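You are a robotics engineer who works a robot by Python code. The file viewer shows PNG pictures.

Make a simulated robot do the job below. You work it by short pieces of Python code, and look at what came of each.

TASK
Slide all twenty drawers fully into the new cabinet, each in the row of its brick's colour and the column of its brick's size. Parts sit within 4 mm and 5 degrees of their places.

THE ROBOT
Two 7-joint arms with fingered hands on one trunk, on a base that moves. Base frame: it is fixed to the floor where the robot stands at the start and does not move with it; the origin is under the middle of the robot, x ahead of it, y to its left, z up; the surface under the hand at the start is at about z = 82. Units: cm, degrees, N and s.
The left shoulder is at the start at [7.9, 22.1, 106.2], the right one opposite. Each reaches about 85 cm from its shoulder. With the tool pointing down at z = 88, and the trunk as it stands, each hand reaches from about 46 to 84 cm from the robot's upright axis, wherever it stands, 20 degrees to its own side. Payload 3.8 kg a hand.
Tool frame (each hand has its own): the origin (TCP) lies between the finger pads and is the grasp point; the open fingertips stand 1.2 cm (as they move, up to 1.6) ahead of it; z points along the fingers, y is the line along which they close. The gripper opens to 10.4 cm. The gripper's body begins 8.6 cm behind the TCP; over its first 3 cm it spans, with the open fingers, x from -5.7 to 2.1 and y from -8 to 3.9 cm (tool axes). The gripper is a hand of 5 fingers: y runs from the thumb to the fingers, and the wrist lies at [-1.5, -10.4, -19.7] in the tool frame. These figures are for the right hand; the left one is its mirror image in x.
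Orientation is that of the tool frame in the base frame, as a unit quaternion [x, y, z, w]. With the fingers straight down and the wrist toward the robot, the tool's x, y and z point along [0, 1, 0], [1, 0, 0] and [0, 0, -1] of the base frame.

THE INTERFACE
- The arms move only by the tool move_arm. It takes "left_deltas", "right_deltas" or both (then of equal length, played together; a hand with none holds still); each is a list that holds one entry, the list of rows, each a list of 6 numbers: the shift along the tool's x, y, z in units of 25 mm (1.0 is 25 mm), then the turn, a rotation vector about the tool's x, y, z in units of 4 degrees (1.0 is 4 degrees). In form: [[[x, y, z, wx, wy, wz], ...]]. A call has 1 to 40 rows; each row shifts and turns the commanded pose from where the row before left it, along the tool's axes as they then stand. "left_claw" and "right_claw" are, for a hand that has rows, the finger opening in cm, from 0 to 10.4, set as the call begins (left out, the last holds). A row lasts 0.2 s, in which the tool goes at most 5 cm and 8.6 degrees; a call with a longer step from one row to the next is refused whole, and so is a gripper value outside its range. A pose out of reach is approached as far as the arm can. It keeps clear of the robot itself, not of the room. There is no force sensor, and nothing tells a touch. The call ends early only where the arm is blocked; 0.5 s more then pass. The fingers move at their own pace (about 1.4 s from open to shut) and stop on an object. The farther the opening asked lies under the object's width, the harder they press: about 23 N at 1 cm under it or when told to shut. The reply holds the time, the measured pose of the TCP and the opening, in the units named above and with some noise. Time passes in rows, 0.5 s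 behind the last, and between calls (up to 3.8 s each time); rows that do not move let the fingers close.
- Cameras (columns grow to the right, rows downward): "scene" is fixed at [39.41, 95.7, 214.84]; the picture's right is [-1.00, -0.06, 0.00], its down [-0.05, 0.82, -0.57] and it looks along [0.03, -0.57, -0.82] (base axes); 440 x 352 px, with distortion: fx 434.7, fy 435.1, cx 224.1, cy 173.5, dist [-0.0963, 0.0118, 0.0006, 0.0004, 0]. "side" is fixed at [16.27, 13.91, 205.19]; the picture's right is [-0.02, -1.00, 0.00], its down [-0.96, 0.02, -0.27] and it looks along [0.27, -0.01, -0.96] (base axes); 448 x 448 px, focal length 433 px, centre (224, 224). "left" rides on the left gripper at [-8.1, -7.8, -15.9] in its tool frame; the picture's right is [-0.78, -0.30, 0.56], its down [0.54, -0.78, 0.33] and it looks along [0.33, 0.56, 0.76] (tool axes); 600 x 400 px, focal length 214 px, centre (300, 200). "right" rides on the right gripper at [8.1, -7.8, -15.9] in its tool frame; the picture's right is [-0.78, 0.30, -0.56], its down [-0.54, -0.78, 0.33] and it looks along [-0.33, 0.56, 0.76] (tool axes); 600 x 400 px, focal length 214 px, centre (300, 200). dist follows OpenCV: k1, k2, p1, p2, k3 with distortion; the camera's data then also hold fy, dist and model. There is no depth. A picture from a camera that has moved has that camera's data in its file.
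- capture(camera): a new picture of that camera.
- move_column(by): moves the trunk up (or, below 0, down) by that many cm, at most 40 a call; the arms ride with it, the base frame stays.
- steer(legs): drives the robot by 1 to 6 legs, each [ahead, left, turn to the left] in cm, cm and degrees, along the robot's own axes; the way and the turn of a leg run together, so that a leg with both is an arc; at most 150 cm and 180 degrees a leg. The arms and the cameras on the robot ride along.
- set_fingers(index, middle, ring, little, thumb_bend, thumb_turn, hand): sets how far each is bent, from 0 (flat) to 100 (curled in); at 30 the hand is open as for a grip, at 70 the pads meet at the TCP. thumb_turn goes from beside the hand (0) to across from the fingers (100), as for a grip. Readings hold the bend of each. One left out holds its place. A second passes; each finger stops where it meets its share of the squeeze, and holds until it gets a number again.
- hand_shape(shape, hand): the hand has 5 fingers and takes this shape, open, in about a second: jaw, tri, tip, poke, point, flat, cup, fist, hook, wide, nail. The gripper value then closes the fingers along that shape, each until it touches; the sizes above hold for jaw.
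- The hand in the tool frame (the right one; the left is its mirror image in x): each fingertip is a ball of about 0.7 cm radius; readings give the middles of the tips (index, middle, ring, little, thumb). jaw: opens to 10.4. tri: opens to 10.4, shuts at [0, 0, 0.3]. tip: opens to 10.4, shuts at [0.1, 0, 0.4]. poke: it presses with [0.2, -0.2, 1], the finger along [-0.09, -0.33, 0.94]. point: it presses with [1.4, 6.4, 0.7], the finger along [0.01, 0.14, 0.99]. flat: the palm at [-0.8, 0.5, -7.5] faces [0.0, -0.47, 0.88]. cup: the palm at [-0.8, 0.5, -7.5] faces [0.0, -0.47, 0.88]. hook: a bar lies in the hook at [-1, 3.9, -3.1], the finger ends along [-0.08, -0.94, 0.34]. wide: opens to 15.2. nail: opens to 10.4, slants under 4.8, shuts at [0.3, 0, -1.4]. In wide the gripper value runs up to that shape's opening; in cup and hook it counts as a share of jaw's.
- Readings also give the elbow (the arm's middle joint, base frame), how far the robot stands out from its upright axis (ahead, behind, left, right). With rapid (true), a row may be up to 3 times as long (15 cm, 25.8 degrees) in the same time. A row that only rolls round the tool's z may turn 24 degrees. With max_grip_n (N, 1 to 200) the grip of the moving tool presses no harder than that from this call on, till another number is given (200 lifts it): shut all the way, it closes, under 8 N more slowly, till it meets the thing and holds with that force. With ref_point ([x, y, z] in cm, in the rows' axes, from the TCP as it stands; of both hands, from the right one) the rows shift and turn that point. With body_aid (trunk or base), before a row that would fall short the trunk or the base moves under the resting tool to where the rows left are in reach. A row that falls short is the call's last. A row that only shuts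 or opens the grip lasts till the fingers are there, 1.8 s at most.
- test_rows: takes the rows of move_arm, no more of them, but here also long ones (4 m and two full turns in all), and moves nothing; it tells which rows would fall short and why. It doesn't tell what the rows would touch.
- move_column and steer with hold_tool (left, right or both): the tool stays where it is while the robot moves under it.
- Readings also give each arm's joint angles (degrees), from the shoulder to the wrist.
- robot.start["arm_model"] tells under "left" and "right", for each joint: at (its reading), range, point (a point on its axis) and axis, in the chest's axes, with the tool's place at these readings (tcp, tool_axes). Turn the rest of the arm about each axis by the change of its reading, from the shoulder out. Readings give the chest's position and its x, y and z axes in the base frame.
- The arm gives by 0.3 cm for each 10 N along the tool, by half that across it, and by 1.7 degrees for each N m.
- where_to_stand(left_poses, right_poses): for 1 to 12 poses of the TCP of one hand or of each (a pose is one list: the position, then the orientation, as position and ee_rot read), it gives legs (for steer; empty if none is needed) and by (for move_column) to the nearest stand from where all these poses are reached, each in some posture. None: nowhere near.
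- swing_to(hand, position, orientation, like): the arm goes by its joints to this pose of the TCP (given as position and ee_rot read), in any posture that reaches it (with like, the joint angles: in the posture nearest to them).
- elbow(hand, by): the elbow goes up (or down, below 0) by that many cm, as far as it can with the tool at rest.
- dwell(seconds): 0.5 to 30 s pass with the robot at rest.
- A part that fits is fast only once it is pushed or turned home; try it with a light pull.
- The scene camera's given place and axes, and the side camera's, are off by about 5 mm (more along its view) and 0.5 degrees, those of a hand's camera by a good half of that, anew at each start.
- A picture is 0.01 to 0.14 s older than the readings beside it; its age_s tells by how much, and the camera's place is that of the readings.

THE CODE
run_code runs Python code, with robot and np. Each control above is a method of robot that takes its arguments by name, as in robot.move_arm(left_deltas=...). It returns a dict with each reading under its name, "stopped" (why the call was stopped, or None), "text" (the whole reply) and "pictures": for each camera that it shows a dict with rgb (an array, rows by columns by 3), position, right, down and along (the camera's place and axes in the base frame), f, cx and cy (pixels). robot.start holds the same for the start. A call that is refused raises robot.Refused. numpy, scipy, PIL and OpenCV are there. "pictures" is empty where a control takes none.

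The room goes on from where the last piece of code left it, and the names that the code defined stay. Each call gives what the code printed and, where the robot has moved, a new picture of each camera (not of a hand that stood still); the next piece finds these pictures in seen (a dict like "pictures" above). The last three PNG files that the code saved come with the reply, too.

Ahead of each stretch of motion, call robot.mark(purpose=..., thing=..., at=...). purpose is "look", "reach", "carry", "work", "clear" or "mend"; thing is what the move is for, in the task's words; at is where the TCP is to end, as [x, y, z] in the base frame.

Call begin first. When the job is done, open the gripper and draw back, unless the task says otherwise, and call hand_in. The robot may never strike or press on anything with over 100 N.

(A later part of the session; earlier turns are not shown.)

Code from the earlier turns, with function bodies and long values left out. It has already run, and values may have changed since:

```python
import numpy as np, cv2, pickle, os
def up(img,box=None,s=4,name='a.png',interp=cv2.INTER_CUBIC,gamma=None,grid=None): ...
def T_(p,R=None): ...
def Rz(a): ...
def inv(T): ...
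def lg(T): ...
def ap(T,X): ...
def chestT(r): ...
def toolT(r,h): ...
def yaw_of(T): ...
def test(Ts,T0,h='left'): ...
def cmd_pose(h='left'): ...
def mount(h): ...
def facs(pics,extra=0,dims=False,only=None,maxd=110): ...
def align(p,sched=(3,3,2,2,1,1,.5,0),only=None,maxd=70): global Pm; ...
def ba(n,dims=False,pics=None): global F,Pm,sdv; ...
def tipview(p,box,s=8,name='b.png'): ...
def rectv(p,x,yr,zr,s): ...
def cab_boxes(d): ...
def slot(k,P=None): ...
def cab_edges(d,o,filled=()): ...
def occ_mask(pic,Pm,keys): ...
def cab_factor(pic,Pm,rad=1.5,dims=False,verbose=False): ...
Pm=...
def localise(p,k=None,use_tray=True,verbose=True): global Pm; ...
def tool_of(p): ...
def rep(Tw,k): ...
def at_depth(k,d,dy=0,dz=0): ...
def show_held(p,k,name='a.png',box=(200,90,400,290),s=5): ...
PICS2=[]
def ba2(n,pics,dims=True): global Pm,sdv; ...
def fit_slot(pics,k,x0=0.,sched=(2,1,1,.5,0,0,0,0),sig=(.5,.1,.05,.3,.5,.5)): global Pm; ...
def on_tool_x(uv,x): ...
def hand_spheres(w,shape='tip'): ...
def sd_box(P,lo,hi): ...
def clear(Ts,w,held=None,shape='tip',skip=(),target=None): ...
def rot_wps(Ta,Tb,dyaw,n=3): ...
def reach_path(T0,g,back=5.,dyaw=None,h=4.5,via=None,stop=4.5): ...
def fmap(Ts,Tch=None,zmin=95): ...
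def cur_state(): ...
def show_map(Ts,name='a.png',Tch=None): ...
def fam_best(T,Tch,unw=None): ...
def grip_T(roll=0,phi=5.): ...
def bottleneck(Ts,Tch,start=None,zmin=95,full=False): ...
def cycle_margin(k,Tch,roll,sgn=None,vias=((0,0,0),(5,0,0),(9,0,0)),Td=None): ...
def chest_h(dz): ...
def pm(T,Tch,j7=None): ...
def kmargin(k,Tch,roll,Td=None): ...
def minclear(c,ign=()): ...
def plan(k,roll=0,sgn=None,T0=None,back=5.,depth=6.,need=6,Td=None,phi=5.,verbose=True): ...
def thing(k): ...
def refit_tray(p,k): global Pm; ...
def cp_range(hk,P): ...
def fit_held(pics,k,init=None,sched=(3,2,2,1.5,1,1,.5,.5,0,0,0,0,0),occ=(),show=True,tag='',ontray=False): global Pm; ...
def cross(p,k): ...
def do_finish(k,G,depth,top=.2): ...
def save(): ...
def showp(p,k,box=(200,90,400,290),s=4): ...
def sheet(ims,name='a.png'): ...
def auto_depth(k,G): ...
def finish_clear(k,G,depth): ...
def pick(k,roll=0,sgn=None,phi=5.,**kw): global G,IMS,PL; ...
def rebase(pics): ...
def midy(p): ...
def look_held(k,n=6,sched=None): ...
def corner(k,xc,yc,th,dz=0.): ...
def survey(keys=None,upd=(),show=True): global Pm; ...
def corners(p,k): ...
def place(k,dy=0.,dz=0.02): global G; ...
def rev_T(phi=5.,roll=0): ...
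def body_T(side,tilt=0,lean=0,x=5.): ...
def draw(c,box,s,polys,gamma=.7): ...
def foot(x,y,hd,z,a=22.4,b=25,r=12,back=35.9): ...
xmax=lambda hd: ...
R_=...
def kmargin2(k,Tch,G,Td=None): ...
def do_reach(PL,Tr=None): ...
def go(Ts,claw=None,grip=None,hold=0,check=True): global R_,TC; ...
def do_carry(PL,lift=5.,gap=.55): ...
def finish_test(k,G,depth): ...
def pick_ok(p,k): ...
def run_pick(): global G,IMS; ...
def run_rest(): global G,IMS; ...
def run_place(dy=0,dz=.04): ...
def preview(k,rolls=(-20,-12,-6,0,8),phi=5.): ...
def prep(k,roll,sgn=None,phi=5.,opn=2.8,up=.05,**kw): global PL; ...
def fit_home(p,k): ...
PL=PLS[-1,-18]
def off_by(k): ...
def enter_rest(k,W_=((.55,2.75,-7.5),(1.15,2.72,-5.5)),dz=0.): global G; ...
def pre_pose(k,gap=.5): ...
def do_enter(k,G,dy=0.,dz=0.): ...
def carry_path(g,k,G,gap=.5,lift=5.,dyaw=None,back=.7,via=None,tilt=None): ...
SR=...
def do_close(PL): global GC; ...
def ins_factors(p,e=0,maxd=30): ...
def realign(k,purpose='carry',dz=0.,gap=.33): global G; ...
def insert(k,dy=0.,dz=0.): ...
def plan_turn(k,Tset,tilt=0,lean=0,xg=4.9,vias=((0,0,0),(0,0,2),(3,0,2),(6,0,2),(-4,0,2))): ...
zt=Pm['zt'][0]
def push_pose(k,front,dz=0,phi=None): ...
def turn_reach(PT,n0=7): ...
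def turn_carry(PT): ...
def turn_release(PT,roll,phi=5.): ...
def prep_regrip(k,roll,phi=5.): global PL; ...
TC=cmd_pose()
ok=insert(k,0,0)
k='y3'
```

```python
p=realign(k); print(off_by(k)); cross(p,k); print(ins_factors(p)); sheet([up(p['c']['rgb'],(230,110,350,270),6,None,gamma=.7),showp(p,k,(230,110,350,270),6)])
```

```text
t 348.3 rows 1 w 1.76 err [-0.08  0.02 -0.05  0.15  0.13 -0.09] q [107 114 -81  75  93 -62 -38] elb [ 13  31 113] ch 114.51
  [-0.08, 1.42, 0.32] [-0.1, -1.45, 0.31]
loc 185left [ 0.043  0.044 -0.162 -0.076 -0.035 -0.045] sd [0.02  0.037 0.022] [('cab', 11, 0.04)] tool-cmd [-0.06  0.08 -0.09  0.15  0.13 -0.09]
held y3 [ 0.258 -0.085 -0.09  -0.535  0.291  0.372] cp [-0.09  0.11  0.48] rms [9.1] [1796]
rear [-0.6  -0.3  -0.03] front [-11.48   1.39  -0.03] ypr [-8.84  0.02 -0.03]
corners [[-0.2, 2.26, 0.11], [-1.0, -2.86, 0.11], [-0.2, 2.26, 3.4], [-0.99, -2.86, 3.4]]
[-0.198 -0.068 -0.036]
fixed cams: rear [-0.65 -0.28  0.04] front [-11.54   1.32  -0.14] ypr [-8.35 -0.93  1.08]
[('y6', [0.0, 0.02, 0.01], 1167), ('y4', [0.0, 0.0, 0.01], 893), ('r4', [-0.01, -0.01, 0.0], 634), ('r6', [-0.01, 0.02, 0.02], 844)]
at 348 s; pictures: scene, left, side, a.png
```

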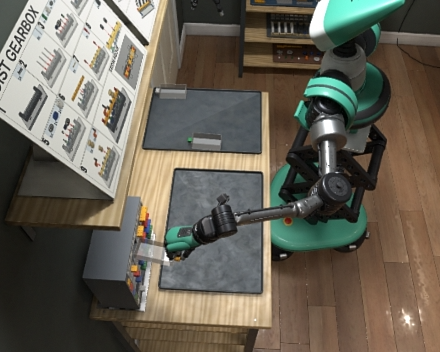

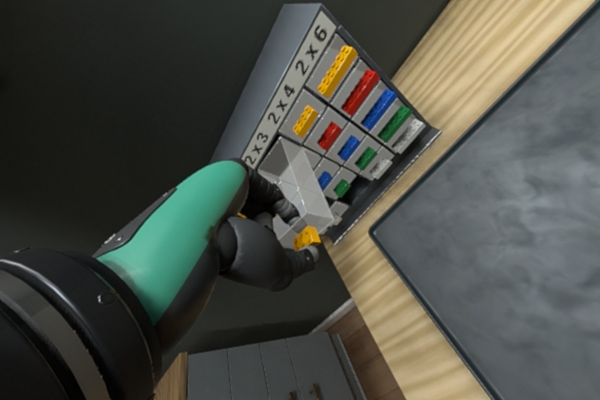

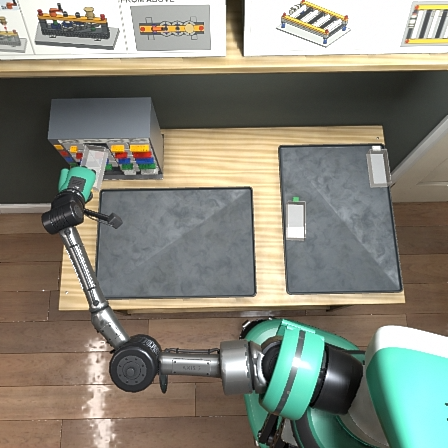

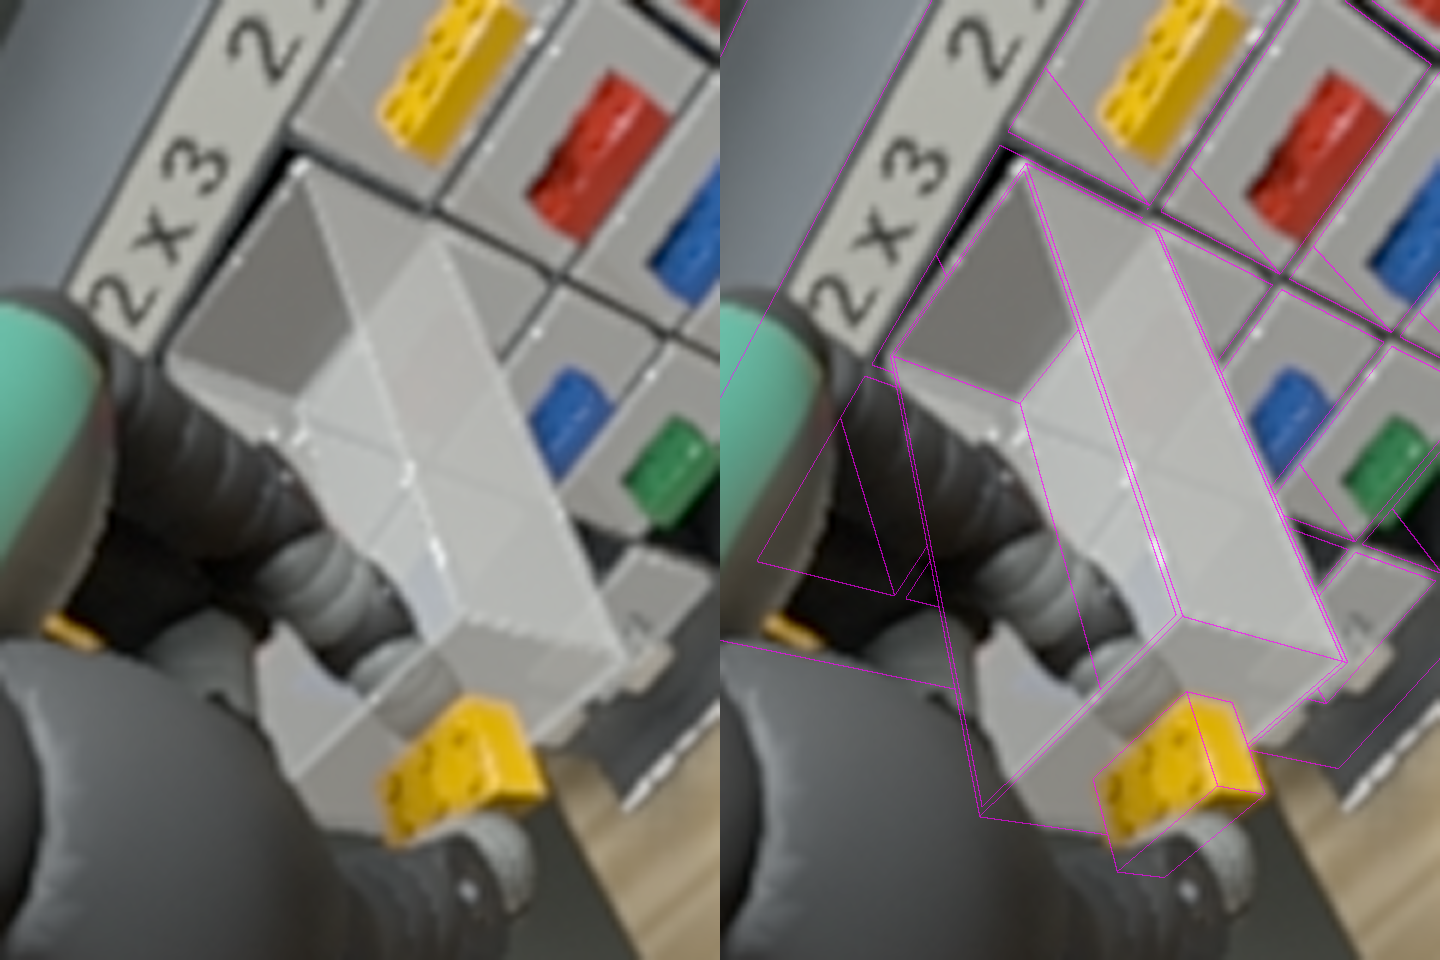

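```python
ok=run_place(0,-.04)
if ok:
    fit_home(PICS2[-1],k); ps,out=survey(show=False); print(np.round(lg(inv(TC)@cmd_pose()),2))
    k='g2'
    if prep(k,-13,-1):
        print(np.round(bottleneck([TC]+PL['Tr'],chestT(R_),cur_state(),full=True)[1]).astype(int)[::3])
        print(np.round([np.r_[T[:3,3],yaw_of(T)] for T in PL['Tr']],1)[::3])
```

```text
6.5 every row is in reach
  t 349.7 rows 4 w 1.73 err [-0.02 -0.06 -0.06 -0.41  0.12  0.21] q [106 112 -81  74  91 -61 -34] elb [ 14  31 113] ch 114.51
  [-0.08, 1.42, 0.32] [-0.1, -1.45, 0.31]
loc 188left [-0.036  0.024 -0.05  -0.066  0.002  0.009] sd [0.02  0.037 0.021] [('cab', 10, 0.03)] tool-cmd [ 0.02 -0.05 -0.06 -0.36  0.1   0.18]
held y3 [ 0.27  -0.075 -0.075 -0.11   0.023 -0.703] cp [-0.08  0.11  0.47] rms [8.4] [1670]
rear [0.79 0.01 0.09] front [-10.13   1.44  -0.04] ypr [-7.48 -0.67  0.43]
ENTERED [[1.12, 2.58, 1.9], [0.45, -2.56, 1.86]]
  t 351.2 rows 5 w 1.73 err [-0.07 -0.05 -0.03  0.05  0.17  0.06] q [102 102 -79  68  82 -59 -20] elb [ 19  31 114] ch 114.51
  t 353.9 rows 8 w 3.28 err [ 0.08 -0.17  0.13 -0.08  0.03  0.02] q [116 119 -92  75 106 -49 -33] elb [ 11  31 111] ch 114.66
in slot y3 [-4.5  -0.02  0.04 -0.03  0.14  0.6 ] sd [0.15 0.05 0.1 ] [401]
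  t 355.4 rows 5 w 3.04 err [ 0.04 -0.14  0.06 -0.1   0.01  0.1 ] q [117 108 -95  63 109 -46 -35] elb [ 16  31 112] ch 114.7
tip [0.06, 2.03, 0.29] front by finger [-0.04  0.18  1.72]
in slot y3 [-0.21  0.02  0.   -0.07  0.03 -0.07] sd [0.07 0.04 0.05] [164]
in slot y3 [-0.21  0.02  0.   -0.04  0.01 -0.02] sd [0.05 0.03 0.03] [162]
{'g2': [0.01, -0.01, -0.2], 'w3': [0.05, -0.01, 0.11]}
[ 0.01 -0.1   0.01  0.01  0.04 -0.01]
depth 5.6 {'inb2': (0.23, 4, 3), 'inr2': (0.6, 1, 4), 'iny2': (0.78, 1, 8), 'inr3': (1.28, 0, 6)}
g2 roll -13 reach (0, 0, 0) 29 13 {'iny6': (3.28, 7, 11), 'cab': (3.71, 14, 25), 'iny3': (3.94, 0, 0), 'iny4': (4.27, 5, 11)} 
   carry (0, 0, 0) 28 12 {'ing3': (1.91, 21, 74), 'ing4': (2.01, 19, 75), 'ing6': (2.3, 18, 75), 'inb2': (2.32, 22, 75)} 
   at grip {'wall': (7.13, 0, 25), 'w3': (20.17, 1, 13), 'cab': (26.08, 0, 26), 'iny6': (27.07, 0, 26)}
[[ 117  108  -95   63  109  -46  -35   68   39]
 [ 112  117  -90   74  114  -51  -41   68   30]
 [ 110  113  -92   72  129  -62  -61   72   34]
 [ 118  107 -100   71  132  -75  -75   72   32]
 [ 126   99 -113   70  136  -84  -89   76   28]
 [  57   88  -50   69  140  -90 -102   84   24]
 [ 108   77 -107   68  142  -95 -116   92   20]
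 [ 113   63 -121   66  146  -98 -131  104   17]
 [ 113   47 -128   61  148 -101 -148  116   14]
 [ 107   35 -127   55  144 -102 -159  120   13]]
[[  60.5   46.   102.4    0.3]
 [  56.7   41.6  102.   -14.9]
 [  56.7   34.8  100.2  -38.1]
 [  56.6   28.    98.5  -61.3]
 [  56.6   21.2   96.7  -84.4]
 [  56.5   14.5   95.  -107.4]
 [  56.5    7.7   93.2 -130.3]
 [  56.4    0.9   91.5 -153.2]
 [  56.4   -5.9   89.7 -176.1]
 [  56.4   -8.3   85.1  175.9]]
at 355 s; pictures: scene, left, side, a.png
```

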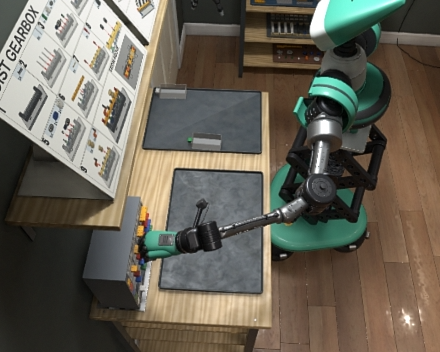

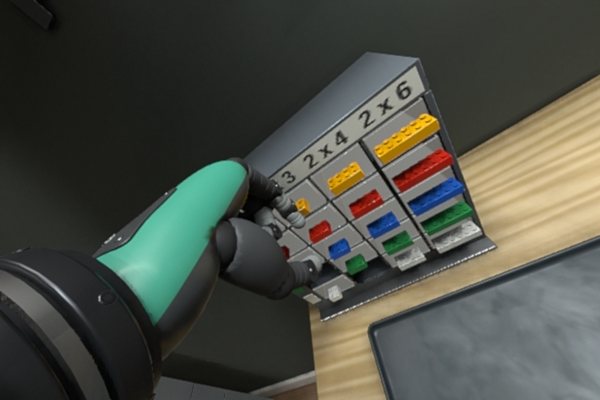

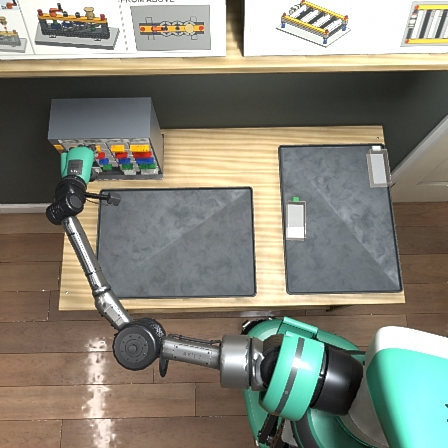

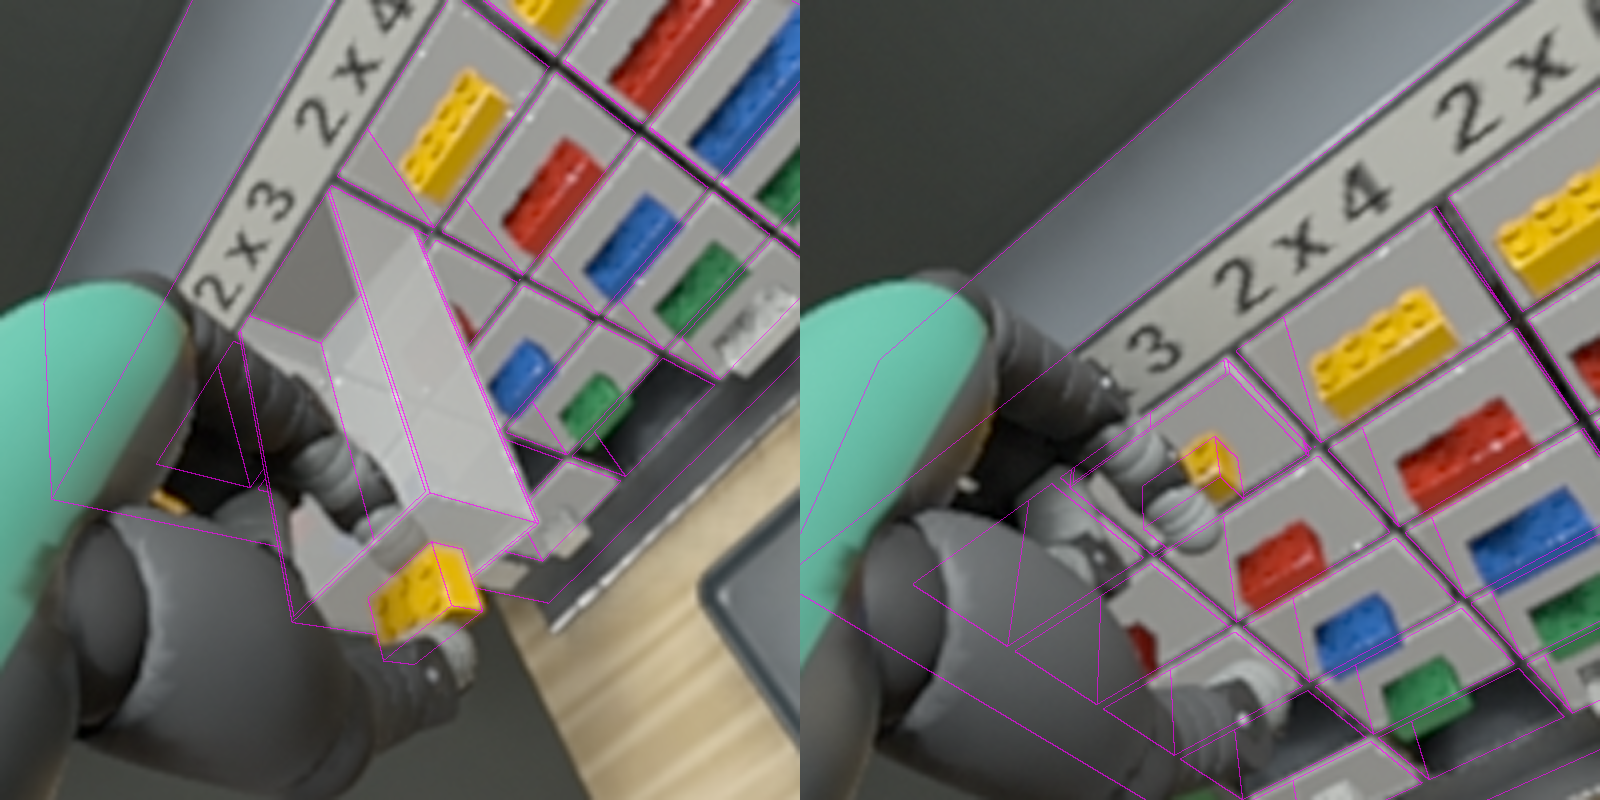

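```python
if run_pick(): print(off_by(k))
```

```text
t 361.7 rows 29 w 3.09 err [ 0.18  0.1   0.08  0.05  0.05 -0.11] q [ 100   37 -116   53  136 -103 -157] elb [ 41   8 113] ch 114.72
loc 193left [-0.003  0.073 -0.006 -0.05   0.056  0.01 ] sd [0.038 0.037 0.033] [] tool-cmd [ 0.19  0.09  0.06  0.1   0.02 -0.07]
refit [0.07 0.13 0.12] index [1.74 0.11 1.85] thumb [-2.55  0.33  1.59] tips [[-0.19, 2.13, 0.38], [-0.03, -2.17, 0.31]]
  t 363.0 rows 1 w 1.63 err [ 0.17  0.1   0.09  0.05  0.05 -0.11] q [ 100   37 -116   54  136 -103 -157] elb [ 41   8 114] ch 114.71
  [-0.04, 1.33, 0.4] [-0.07, -1.53, 0.34]
held g2 [ 0.189 -0.305 -0.029  0.389 -0.123 -0.044] cp [-0.31  0.03  0.36] rms [6.0] [1549]
carry (0, 0, 0) {'ing3': (1.89, 21, 74), 'ing4': (2.15, 19, 74), 'inb2': (2.26, 22, 75), 'inb3': (2.27, 21, 75)}
  t 369.4 rows 28 w 1.47 err [-0.03  0.02 -0.07 -0.15 -0.03 -0.04] q [ 112  109 -102   52  114  -51  -60] elb [ 16  31 111] ch 114.25
  [-0.04, 1.33, 0.4] [0.11, -1.37, 0.35]
loc 195left [ 0.063  0.013  0.023 -0.028 -0.01  -0.032] sd [0.029 0.035 0.015] [('cab', 7, 0.03)] tool-cmd [-0.01 -0.06 -0.09 -0.14 -0.03 -0.06]
held g2 [ 0.19  -0.337 -0.019  0.008  0.99  -0.663] cp [-0.32  0.07  0.34] rms [5.7] [1728]
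rear [-1.04 -0.39  0.14] front [-11.9    1.45   0.17] ypr [-9.6   0.16 -0.42]
corners [[-0.62, 2.16, 0.27], [-1.48, -2.95, 0.3], [-0.6, 2.18, 3.56], [-1.47, -2.93, 3.6]]
[-0.61  -0.157  0.124]
at 369 s; pictures: scene, left, side, a.png
```

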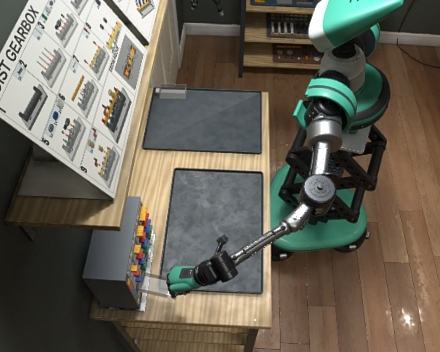

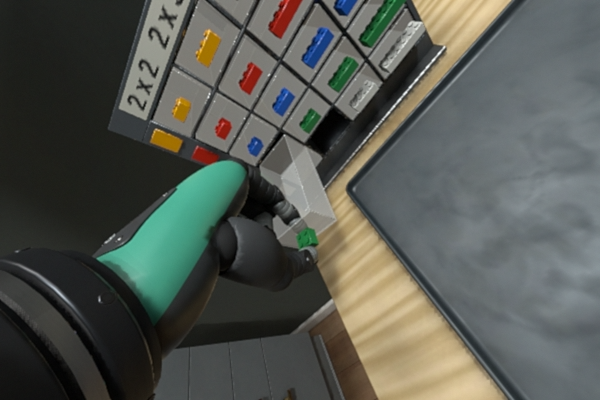

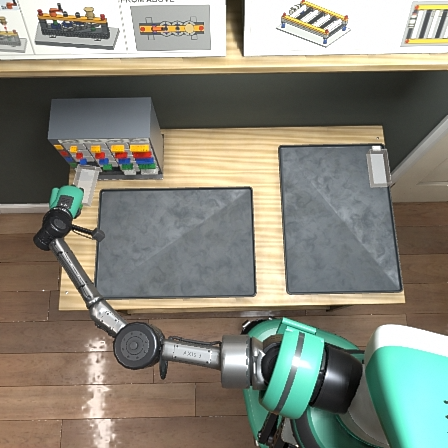

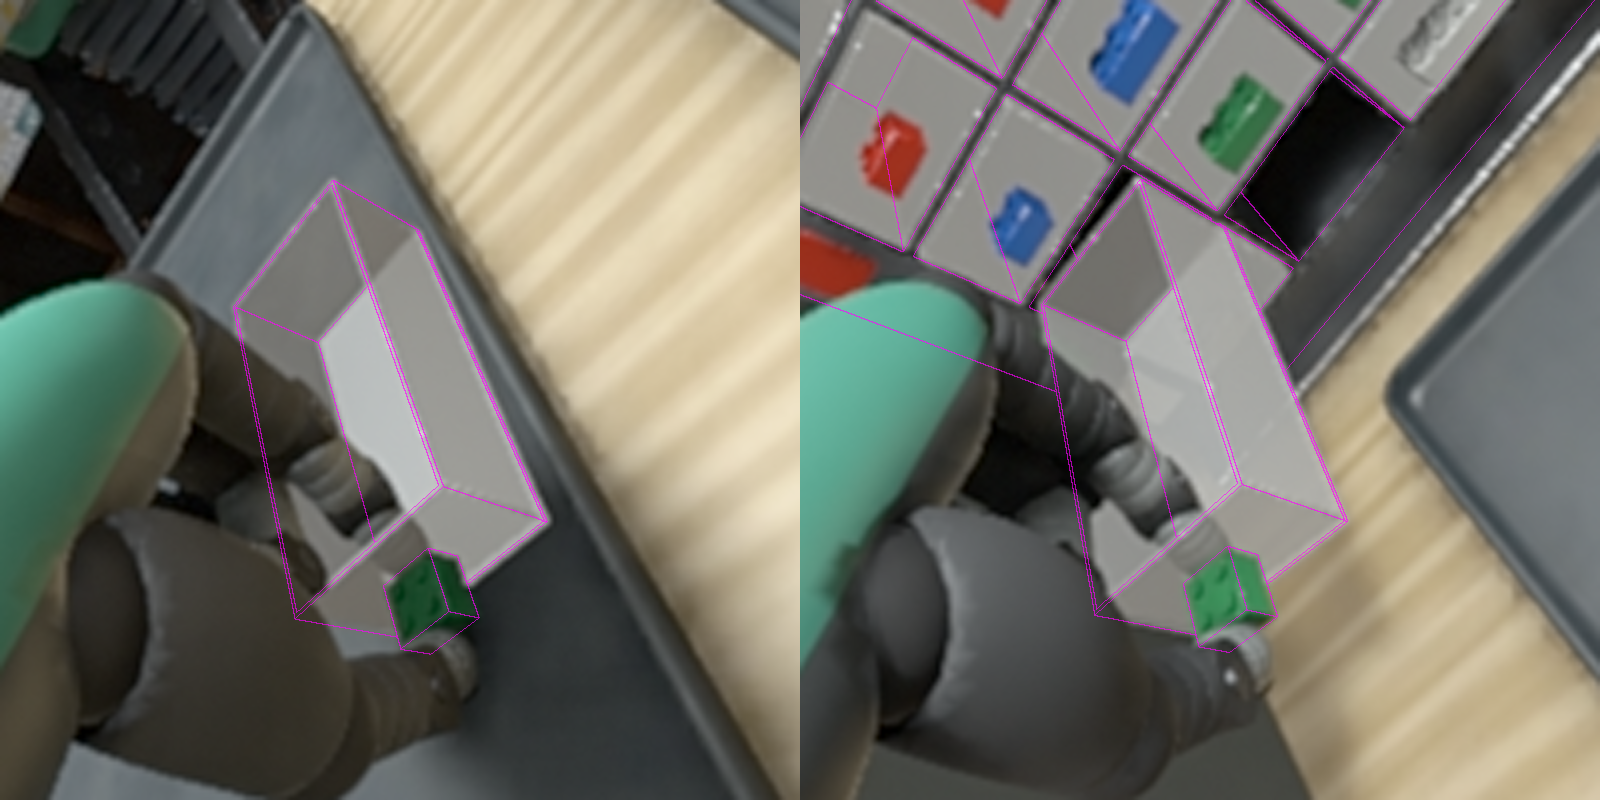

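```python
print(ins_factors(PICS2[-1]))
ok=insert(k,0,0)
if ok:
    fit_home(PICS2[-1],k); ps,out=survey(show=False); TC=cmd_pose()
    k='w3'; PT=plan_turn(k,T_([51,22,zt],Rz(-90)),-16,0,4.7)
    if PT:
        print(np.round(bottleneck([TC]+PT['Tr']+PT['Tc'],chestT(R_),cur_state(),full=True)[1]).astype(int)[::4])
        SL=hand_spheres(7.); PR=ap(toolT(R_,'right'),SR[:,:3])
        print([round(float((np.linalg.norm(ap(T,SL[:,:3])[:,None]-PR[None],axis=-1)-SL[:,3:]-SR[:,3]).min()),1) for T in PT['Tr'][-6:]+PT['Tc'][:5]])
```

```text
[('r2', [0.02, -0.04, -0.01], 739), ('w4', [-0.0, 0.05, -0.0], 747), ('r3', [-0.02, 0.04, 0.02], 966), ('g4', [0.03, 0.04, -0.01], 832), ('b4', [0.0, 0.06, 0.01], 1043), ('b2', [-0.01, 0.05, 0.01], 585), ('y2', [-0.05, 0.02, 0.02], 967), ('b3', [-0.0, 0.04, 0.01], 834), ('g3', [-0.0, 0.03, 0.0], 683), ('y3', [-0.02, 0.06, 0.02], 1235)]
  t 369.8 rows 1 w 1.47 err [-0.17 -0.12 -0.03  0.13  0.    0.03] q [ 111  109 -102   53  114  -50  -59] elb [ 16  31 112] ch 114.25
  [-0.04, 1.33, 0.4] [0.11, -1.37, 0.35]
loc 196left [-0.01  -0.032 -0.062 -0.029 -0.06  -0.069] sd [0.03  0.035 0.015] [('cab', 6, 0.04)] tool-cmd [-0.06 -0.15 -0.05  0.1   0.04  0.04]
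held g2 [ 0.194 -0.348 -0.024 -0.029  0.993 -0.605] cp [-0.33  0.07  0.34] rms [6.3] [1778]
rear [-0.82 -0.26 -0.12] front [-11.69   1.46  -0.07] ypr [-8.98  0.26  0.04]
corners [[-0.42, 2.3, 0.02], [-1.23, -2.82, 0.02], [-0.41, 2.3, 3.32], [-1.22, -2.82, 3.31]]
off [-0.415 -0.027 -0.12 ]
5.6 every row is in reach
  t 371.1 rows 4 w 1.47 err [-0.06  0.03  0.12  0.04  0.2   0.26] q [ 110  106 -103   52  113  -48  -55] elb [ 17  31 112] ch 114.25
  [-0.04, 1.33, 0.4] [0.11, -1.37, 0.35]
loc 197left [ 0.023  0.007  0.011 -0.076  0.08   0.004] sd [0.029 0.034 0.013] [('cab', 6, 0.07)] tool-cmd [-0.05 -0.   -0.02  0.05  0.12  0.24]
held g2 [ 0.198 -0.339 -0.007 -0.045  1.017 -1.312] cp [-0.31  0.08  0.33] rms [5.5] [1449]
rear [1.06 0.03 0.  ] front [-9.87  1.35  0.01] ypr [-6.9   0.03  0.09]
ENTERED [[1.37, 2.6, 1.8], [0.75, -2.55, 1.79]]
  t 372.3 rows 4 w 1.47 err [-0.18  0.08 -0.05 -0.12  0.02 -0.05] q [ 105  100 -103   51  108  -42  -40] elb [ 20  30 113] ch 114.25
  t 375.1 rows 8 w 3.04 err [ 0.   -0.04  0.01 -0.03  0.27  0.18] q [ 129  122 -114   65  126  -33  -71] elb [ 11  30 106] ch 114.25
in slot g2 [-5.39  0.   -0.03  0.11 -0.08  0.25] sd [0.15 0.06 0.07] [361]
  t 376.6 rows 5 w 2.97 err [-0.07 -0.13 -0.02 -0.02 -0.07  0.18] q [ 141  110 -128   51  131  -32  -74] elb [ 18  30 107] ch 114.25
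tip [-0.01, 2.13, 0.4] front by finger [-0.13 -0.04  1.6 ]
in slot g2 [-0.56 -0.05 -0.02  0.01  0.03 -0.03] sd [0.1  0.06 0.05] [179]
in slot g2 [-0.1   0.04  0.   -0.03 -0.01 -0.02] sd [0.09 0.04 0.03] [144]
{'w3': [0.06, -0.01, 0.11]}
(0, 0, 0) (0, 0, 0) 27 19 18 {'ing6': (1.28, 4, 0), 'inb6': (1.35, 4, 2), 'inb4': (1.91, 3, 2), 'ing4': (1.98, 3, 0)} {'wall': (7.48, 0, 77), 'cab': (13.36, 16, 77), 'inw6': (14.09, 14, 77), 'ing6': (14.72, 13, 77)} every row is in reach
at grip {'w3': (0.86, 1, 16), 'wall': (9.1, 0, 11), 'cab': (50.34, 0, 25), 'iny6': (51.27, 1, 25)}
[[ 143  110 -129   50  130  -33  -74   72   18]
 [ 111  120 -109   78  133  -26  -69   84   27]
 [  88  116  -97   98  131  -19  -60   96   31]
 [  65  106  -75  109  108  -18  -36  100   41]
 [  35   79  -31  107   80  -40  -21   80   41]
 [  79   56  -73   92   81  -47  -25   80   40]
 [  88   25  -79   60   90  -52  -44   80   40]
 [  85   22  -79   55   91  -50  -48   80   35]
 [  83   44  -76   88   71  -53  -14   80   40]
 [  66   69  -61  116   53  -61   17   80   39]
 [  31  101  -36  130   50  -54   46  100   22]
 [ 118  115 -119  131   40  -67   41   80   20]]
[23.7, 20.7, 18.6, 19.2, 20.6, 21.1, 20.4, 18.6, 18.9, 21.3, 23.6]
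at 377 s; pictures: scene, left, side, a.png
```

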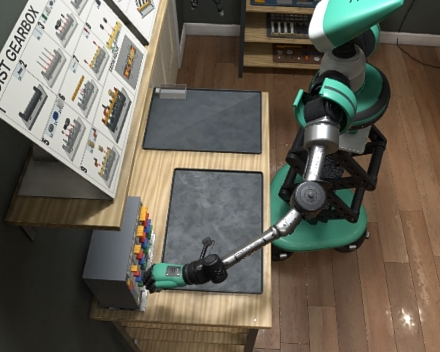

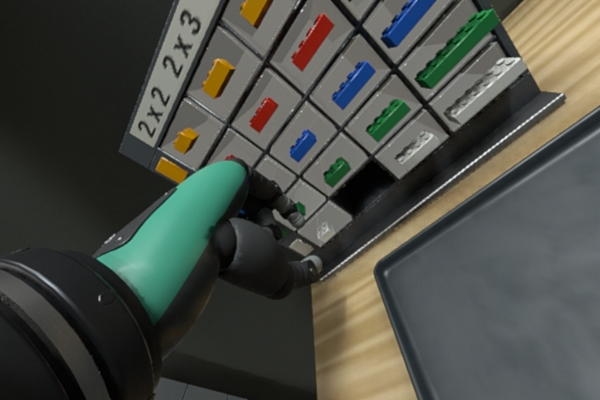

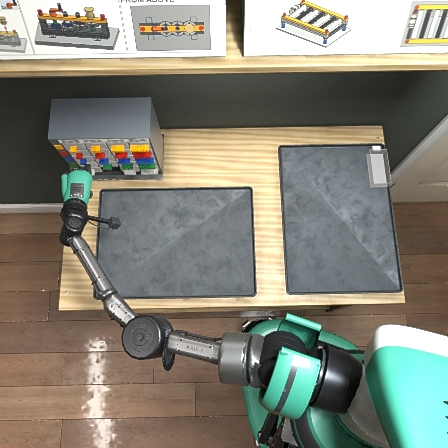

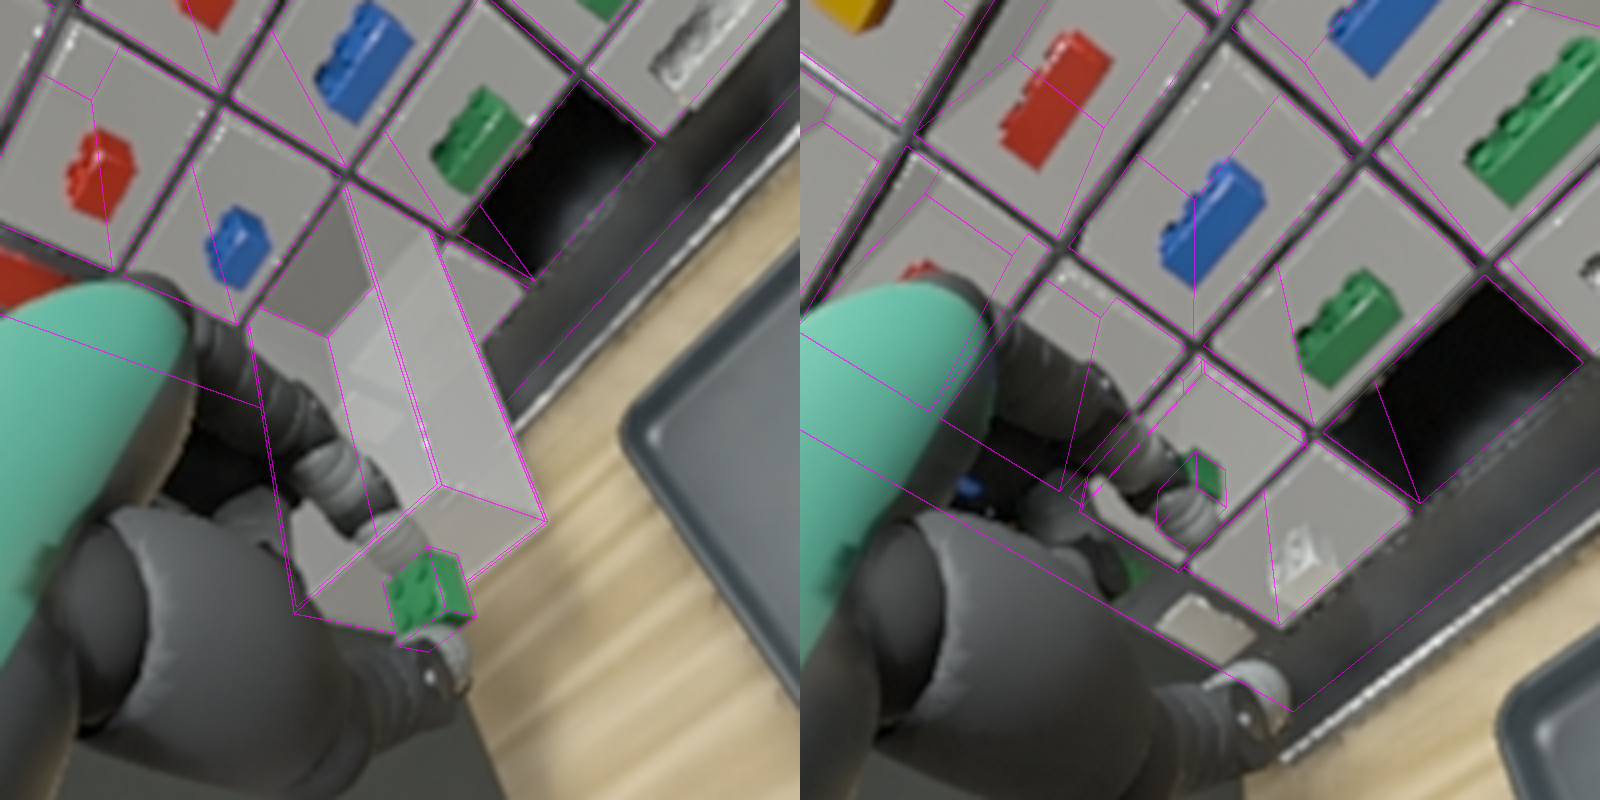

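```python
print(np.round([np.r_[T[:3,3],yaw_of(T)] for T in PT['Tr']],1)[:12:2], clear(PT['Tr'][1:9],3.),clear(PT['Tr'][8:-3],7.))
p=turn_reach(PT,9)
```

```text
[[ 60.4  51.9  90.6  -6.1]
 [ 57.2  48.1  91.2  -9.8]
 [ 58.1  40.3  91.1 -17.5]
 [ 59.1  32.5  90.9 -25. ]
 [ 60.   24.7  90.8 -32.6]
 [ 61.   16.9  90.6 -40.2]] {'inb6': (2.5, 6, 11), 'ing6': (2.73, 5, 0), 'inr6': (2.98, 6, 11), 'iny6': (3.32, 5, 9)} {'w3': (2.65, 15, 0), 'inb6': (4.55, 0, 11), 'cab': (4.69, 0, 11), 'inr6': (4.89, 0, 11)}
  t 379.0 rows 9 w 2.97 err [-0.07 -0.15  0.2   0.    0.29  0.03] q [ 107  116 -108  102  108  -25  -44] elb [ 12  31 111] ch 114.25
  t 383.2 rows 18 w 7.14 err [-0.11 -0.05 -0.26 -0.17 -0.02 -0.1 ] q [ 92  23 -95  56 104 -42 -49] elb [ 41   0 110] ch 114.07
[[4.79, 4.19, 2.37], [5.28, -0.48, 7.6], [3.94, -0.86, 8.93], [3.15, -0.88, 9.73], [4.79, -4.4, 2.61]]
at 383 s; pictures: scene, left, side, a.png
```

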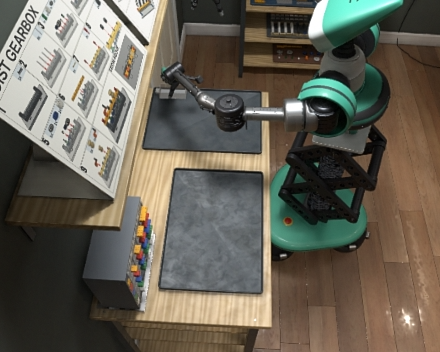

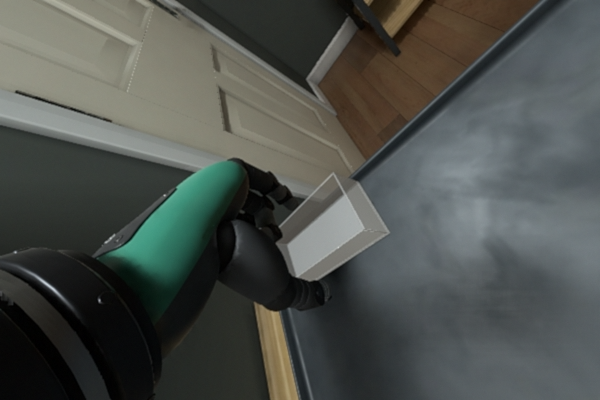

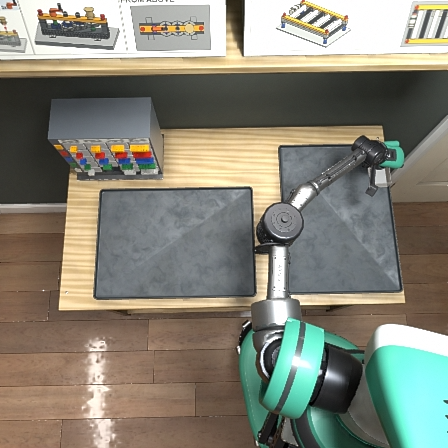

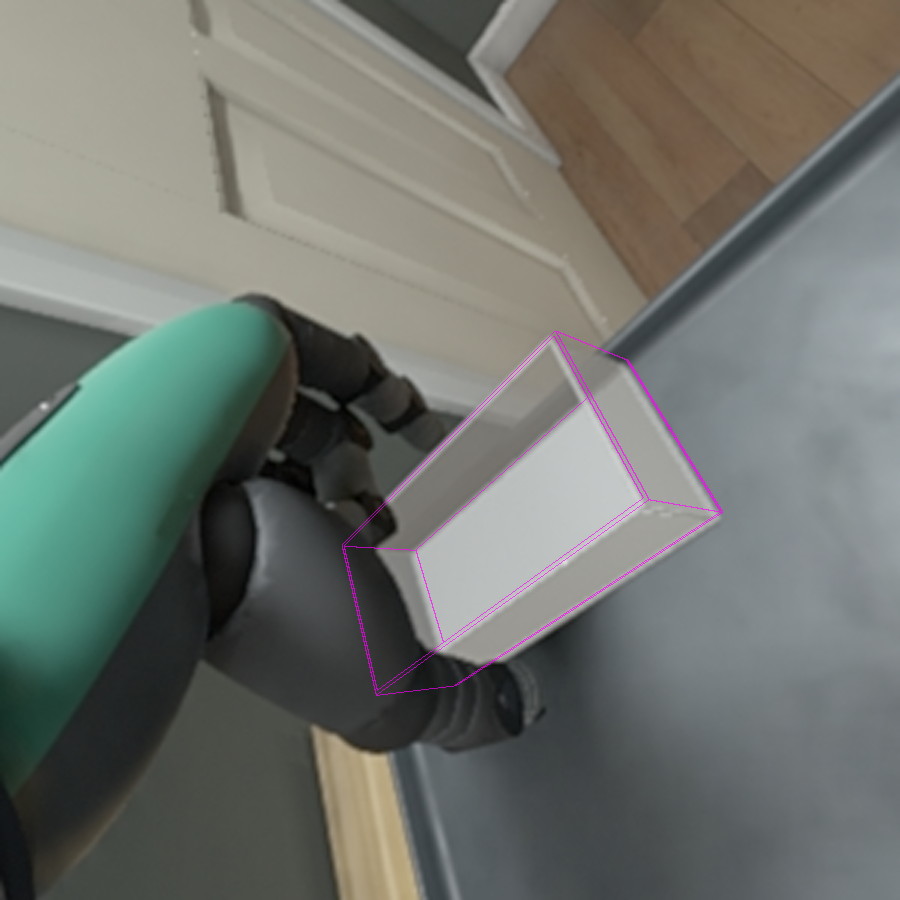

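```python
PT['Tc'][-1]=T_([0,0,.08])@PT['Tc'][-1]
p=turn_carry(PT)
```

```text
t 384.9 rows 1 w 4.71 err [-0.11 -0.06 -0.25 -0.17 -0.13 -0.1 ] q [ 92  23 -95  56 104 -42 -49] elb [ 41   0 110] ch 114.07
[[0.11, 3.0, 0.42], [0.03, -3.15, 0.33]]
  t 389.0 rows 19 w 4.54 err [ 0.03  0.08 -0.07  0.    0.26  0.  ] q [ 106  113 -111  131   40  -63   46] elb [ 14  31 110] ch 113.4
[[0.11, 3.0, 0.42], [0.17, -3.1, 0.23]]
expected [ 51.03  22.02  82.59 -90.     0.26   0.  ]
at 389 s; pictures: scene, left, side, a.png
```

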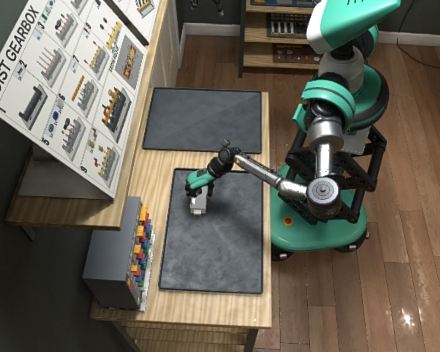

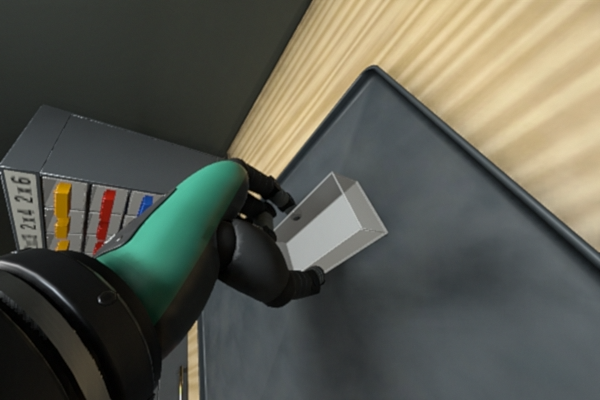

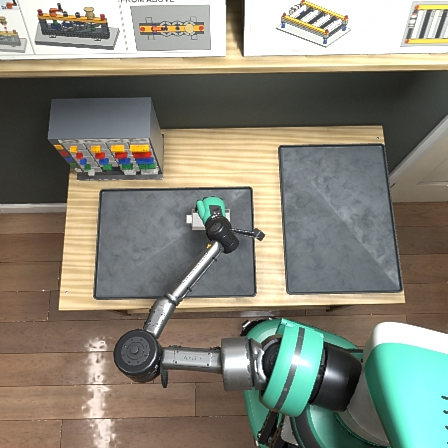

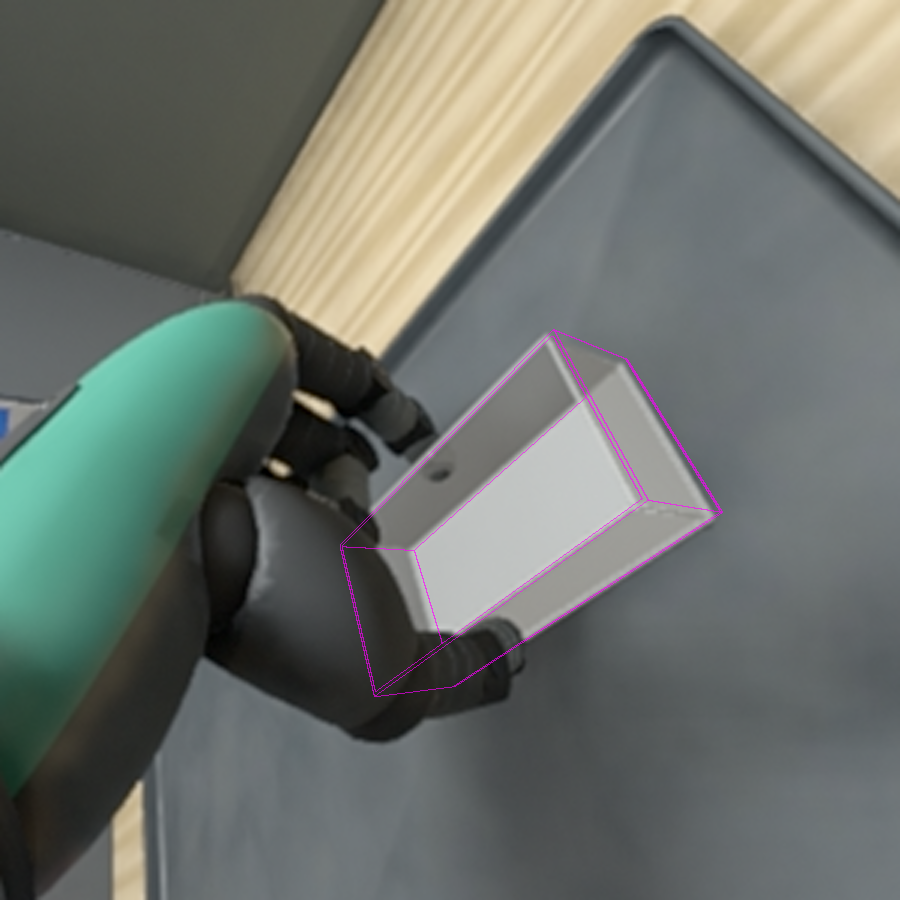

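```python
exec(open('lib43.py').read().replace('T_([0,0,-.15])@TC','T_([0,0,-.02])@TC'))
Pm[k]=Pm[k]+np.array([0,.15,0])
print([kmargin2(k,chestT(R_),grip_T(r)) for r in(-12,-6,0)])
p=turn_release(PT,-6); TC=cmd_pose(); print(np.round(lg(inv(TC)@toolT(R_,'left')),2)); print(prep_regrip(k,-6))
```

```text
[array([32., 35., 31., 44., 27., 40.]), array([30., 32., 33., 40., 27., 40.]), array([29., 29., 36., 32., 27., 40.])]
{'w3': (2.12, 4, 16), 'inb6': (14.09, 4, 11), 'ing6': (14.27, 4, 11), 'inr6': (14.44, 4, 9)}
  t 392.1 rows 9 w 6.68 err [-0.18  0.05 -0.04  0.13  0.1   0.14] q [ 105  124 -102  124   78  -46  -12] elb [  8  31 111] ch 113.39
loc 204left [-0.046  0.028 -0.015  0.046 -0.02  -0.045] sd [0.042 0.042 0.042] [] tool-cmd [-0.14  0.02 -0.03  0.08  0.12  0.18]
refit [ 0.039  0.03  -0.463] [-0.     0.001 -0.019] [ 51.069  22.203 -90.481]
{'w3': [0.03, -0.03, -0.43]}
[-0.16  0.02 -0.09  0.11  0.12  0.12]
12 {'w3': (1.99, 2, 16), 'iny6': (9.52, 9, 24), 'inr6': (10.25, 9, 23), 'iny4': (10.57, 9, 25)} {'w3': (0.3, 2, 16), 'iny6': (8.99, 3, 25), 'inr6': (9.26, 3, 24), 'iny4': (9.51, 3, 25)}
(0, 0, 0) {'ing3': (1.66, 10, 75), 'inw4': (1.89, 8, 74), 'ing4': (1.89, 8, 75), 'ing6': (2.33, 7, 75)} every row is in reach
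True
at 392 s; pictures: scene, left, side, a.png
```

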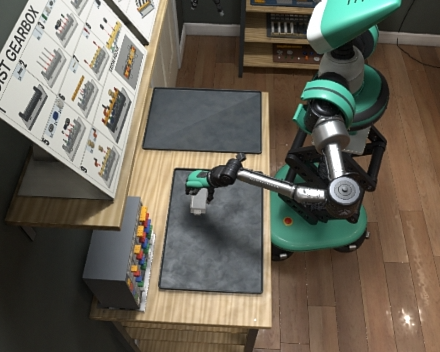

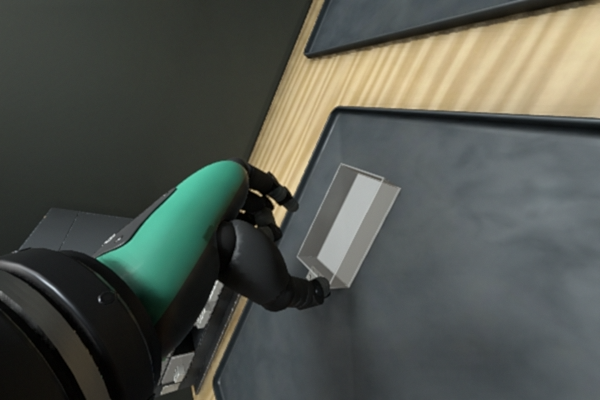

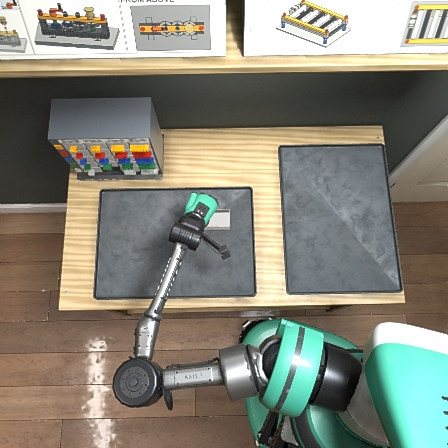

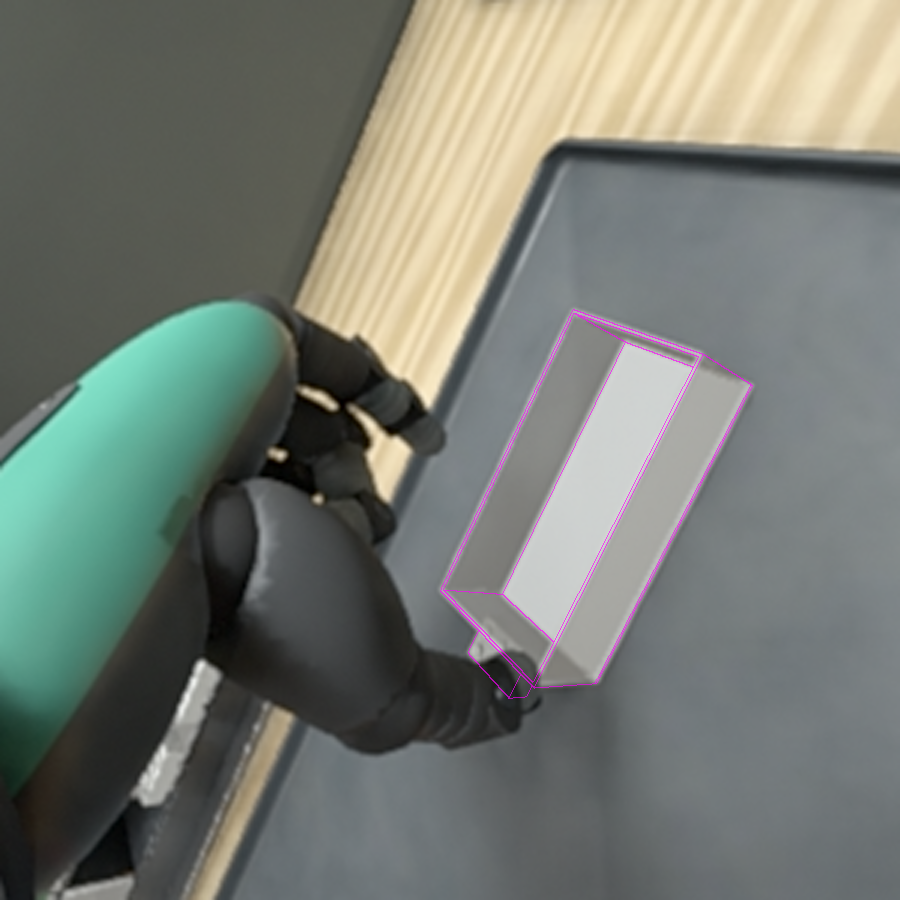

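```python
PL['up']=.03
if run_pick(): print(off_by(k)); print(ins_factors(PICS2[-1]))
```

```text
t 395.0 rows 12 w 2.71 err [-0.    0.02  0.01  0.2  -0.13  0.06] q [ 113  104 -115   81  132  -79 -104] elb [ 19  31 110] ch 112.94
loc 207left [-0.03   0.031  0.03   0.021 -0.021  0.051] sd [0.042 0.042 0.042] [] tool-cmd [ 0.03 -0.01 -0.02  0.18 -0.11  0.01]
refit [0.06 0.09 0.35] index [ 1.64 -0.13  1.84] thumb [-2.65  0.05  1.61] tips [[-0.07, 2.11, 0.44], [0.06, -2.19, 0.32]]
  t 396.5 rows 1 w 1.47 err [-0.01  0.    0.02  0.09 -0.02  0.06] q [ 113  104 -115   81  132  -79 -104] elb [ 19  31 110] ch 112.94
  [-0.07, 1.18, 0.36] [0.0, -1.5, 0.29]
held w3 [ 0.135  0.061 -0.032  0.259 -0.577 -1.583] cp [ 0.07 -0.04  0.45] rms [5.9] [1667]
carry (0, 0, 0) {'ing3': (1.77, 10, 75), 'inw4': (1.92, 8, 74), 'ing4': (1.95, 8, 75), 'inw6': (2.38, 7, 74)}
  t 400.3 rows 16 w 1.46 err [-0.01  0.05 -0.13 -0.11 -0.02 -0.08] q [ 105  113 -104   66  118  -45  -49] elb [ 14  31 111] ch 113.44
  [-0.07, 1.18, 0.36] [0.0, -1.5, 0.29]
loc 209left [-0.04   0.018  0.01  -0.028  0.001  0.047] sd [0.033 0.035 0.015] [('cab', 4, 0.1)] tool-cmd [ 0.04  0.03 -0.19 -0.1   0.04 -0.13]
held w3 [ 0.107  0.017 -0.022  0.109 -0.621 -1.408] cp [ 0.03 -0.07  0.43] rms [6.7] [1853]
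rear [-0.99 -0.19  0.47] front [-11.87   1.48   0.29] ypr [-8.7  -0.96 -0.12]
corners [[-0.57, 2.37, 0.61], [-1.36, -2.76, 0.62], [-0.63, 2.38, 3.91], [-1.41, -2.75, 3.92]]
[-0.601  0.046  0.469]
[('r2', [-0.01, -0.11, -0.0], 796), ('r4', [-0.0, 0.03, -0.0], 1122), ('w4', [0.03, 0.03, 0.02], 667), ('r3', [0.0, 0.01, -0.0], 917), ('g6', [0.03, 0.01, 0.05], 884), ('g4', [0.01, 0.03, 0.09], 783), ('b4', [0.01, 0.03, -0.0], 1157), ('b2', [0.03, 0.02, 0.02], 406), ('y2', [-0.02, 0.01, 0.01], 988), ('b3', [0.0, 0.02, 0.01], 800), ('w6', [0.0, 0.03, 0.05], 798), ('g3', [0.01, 0.01, 0.04], 542), ('y3', [-0.03, 0.01, -0.01], 1168)]
at 400 s; pictures: scene, left, side, a.png
```

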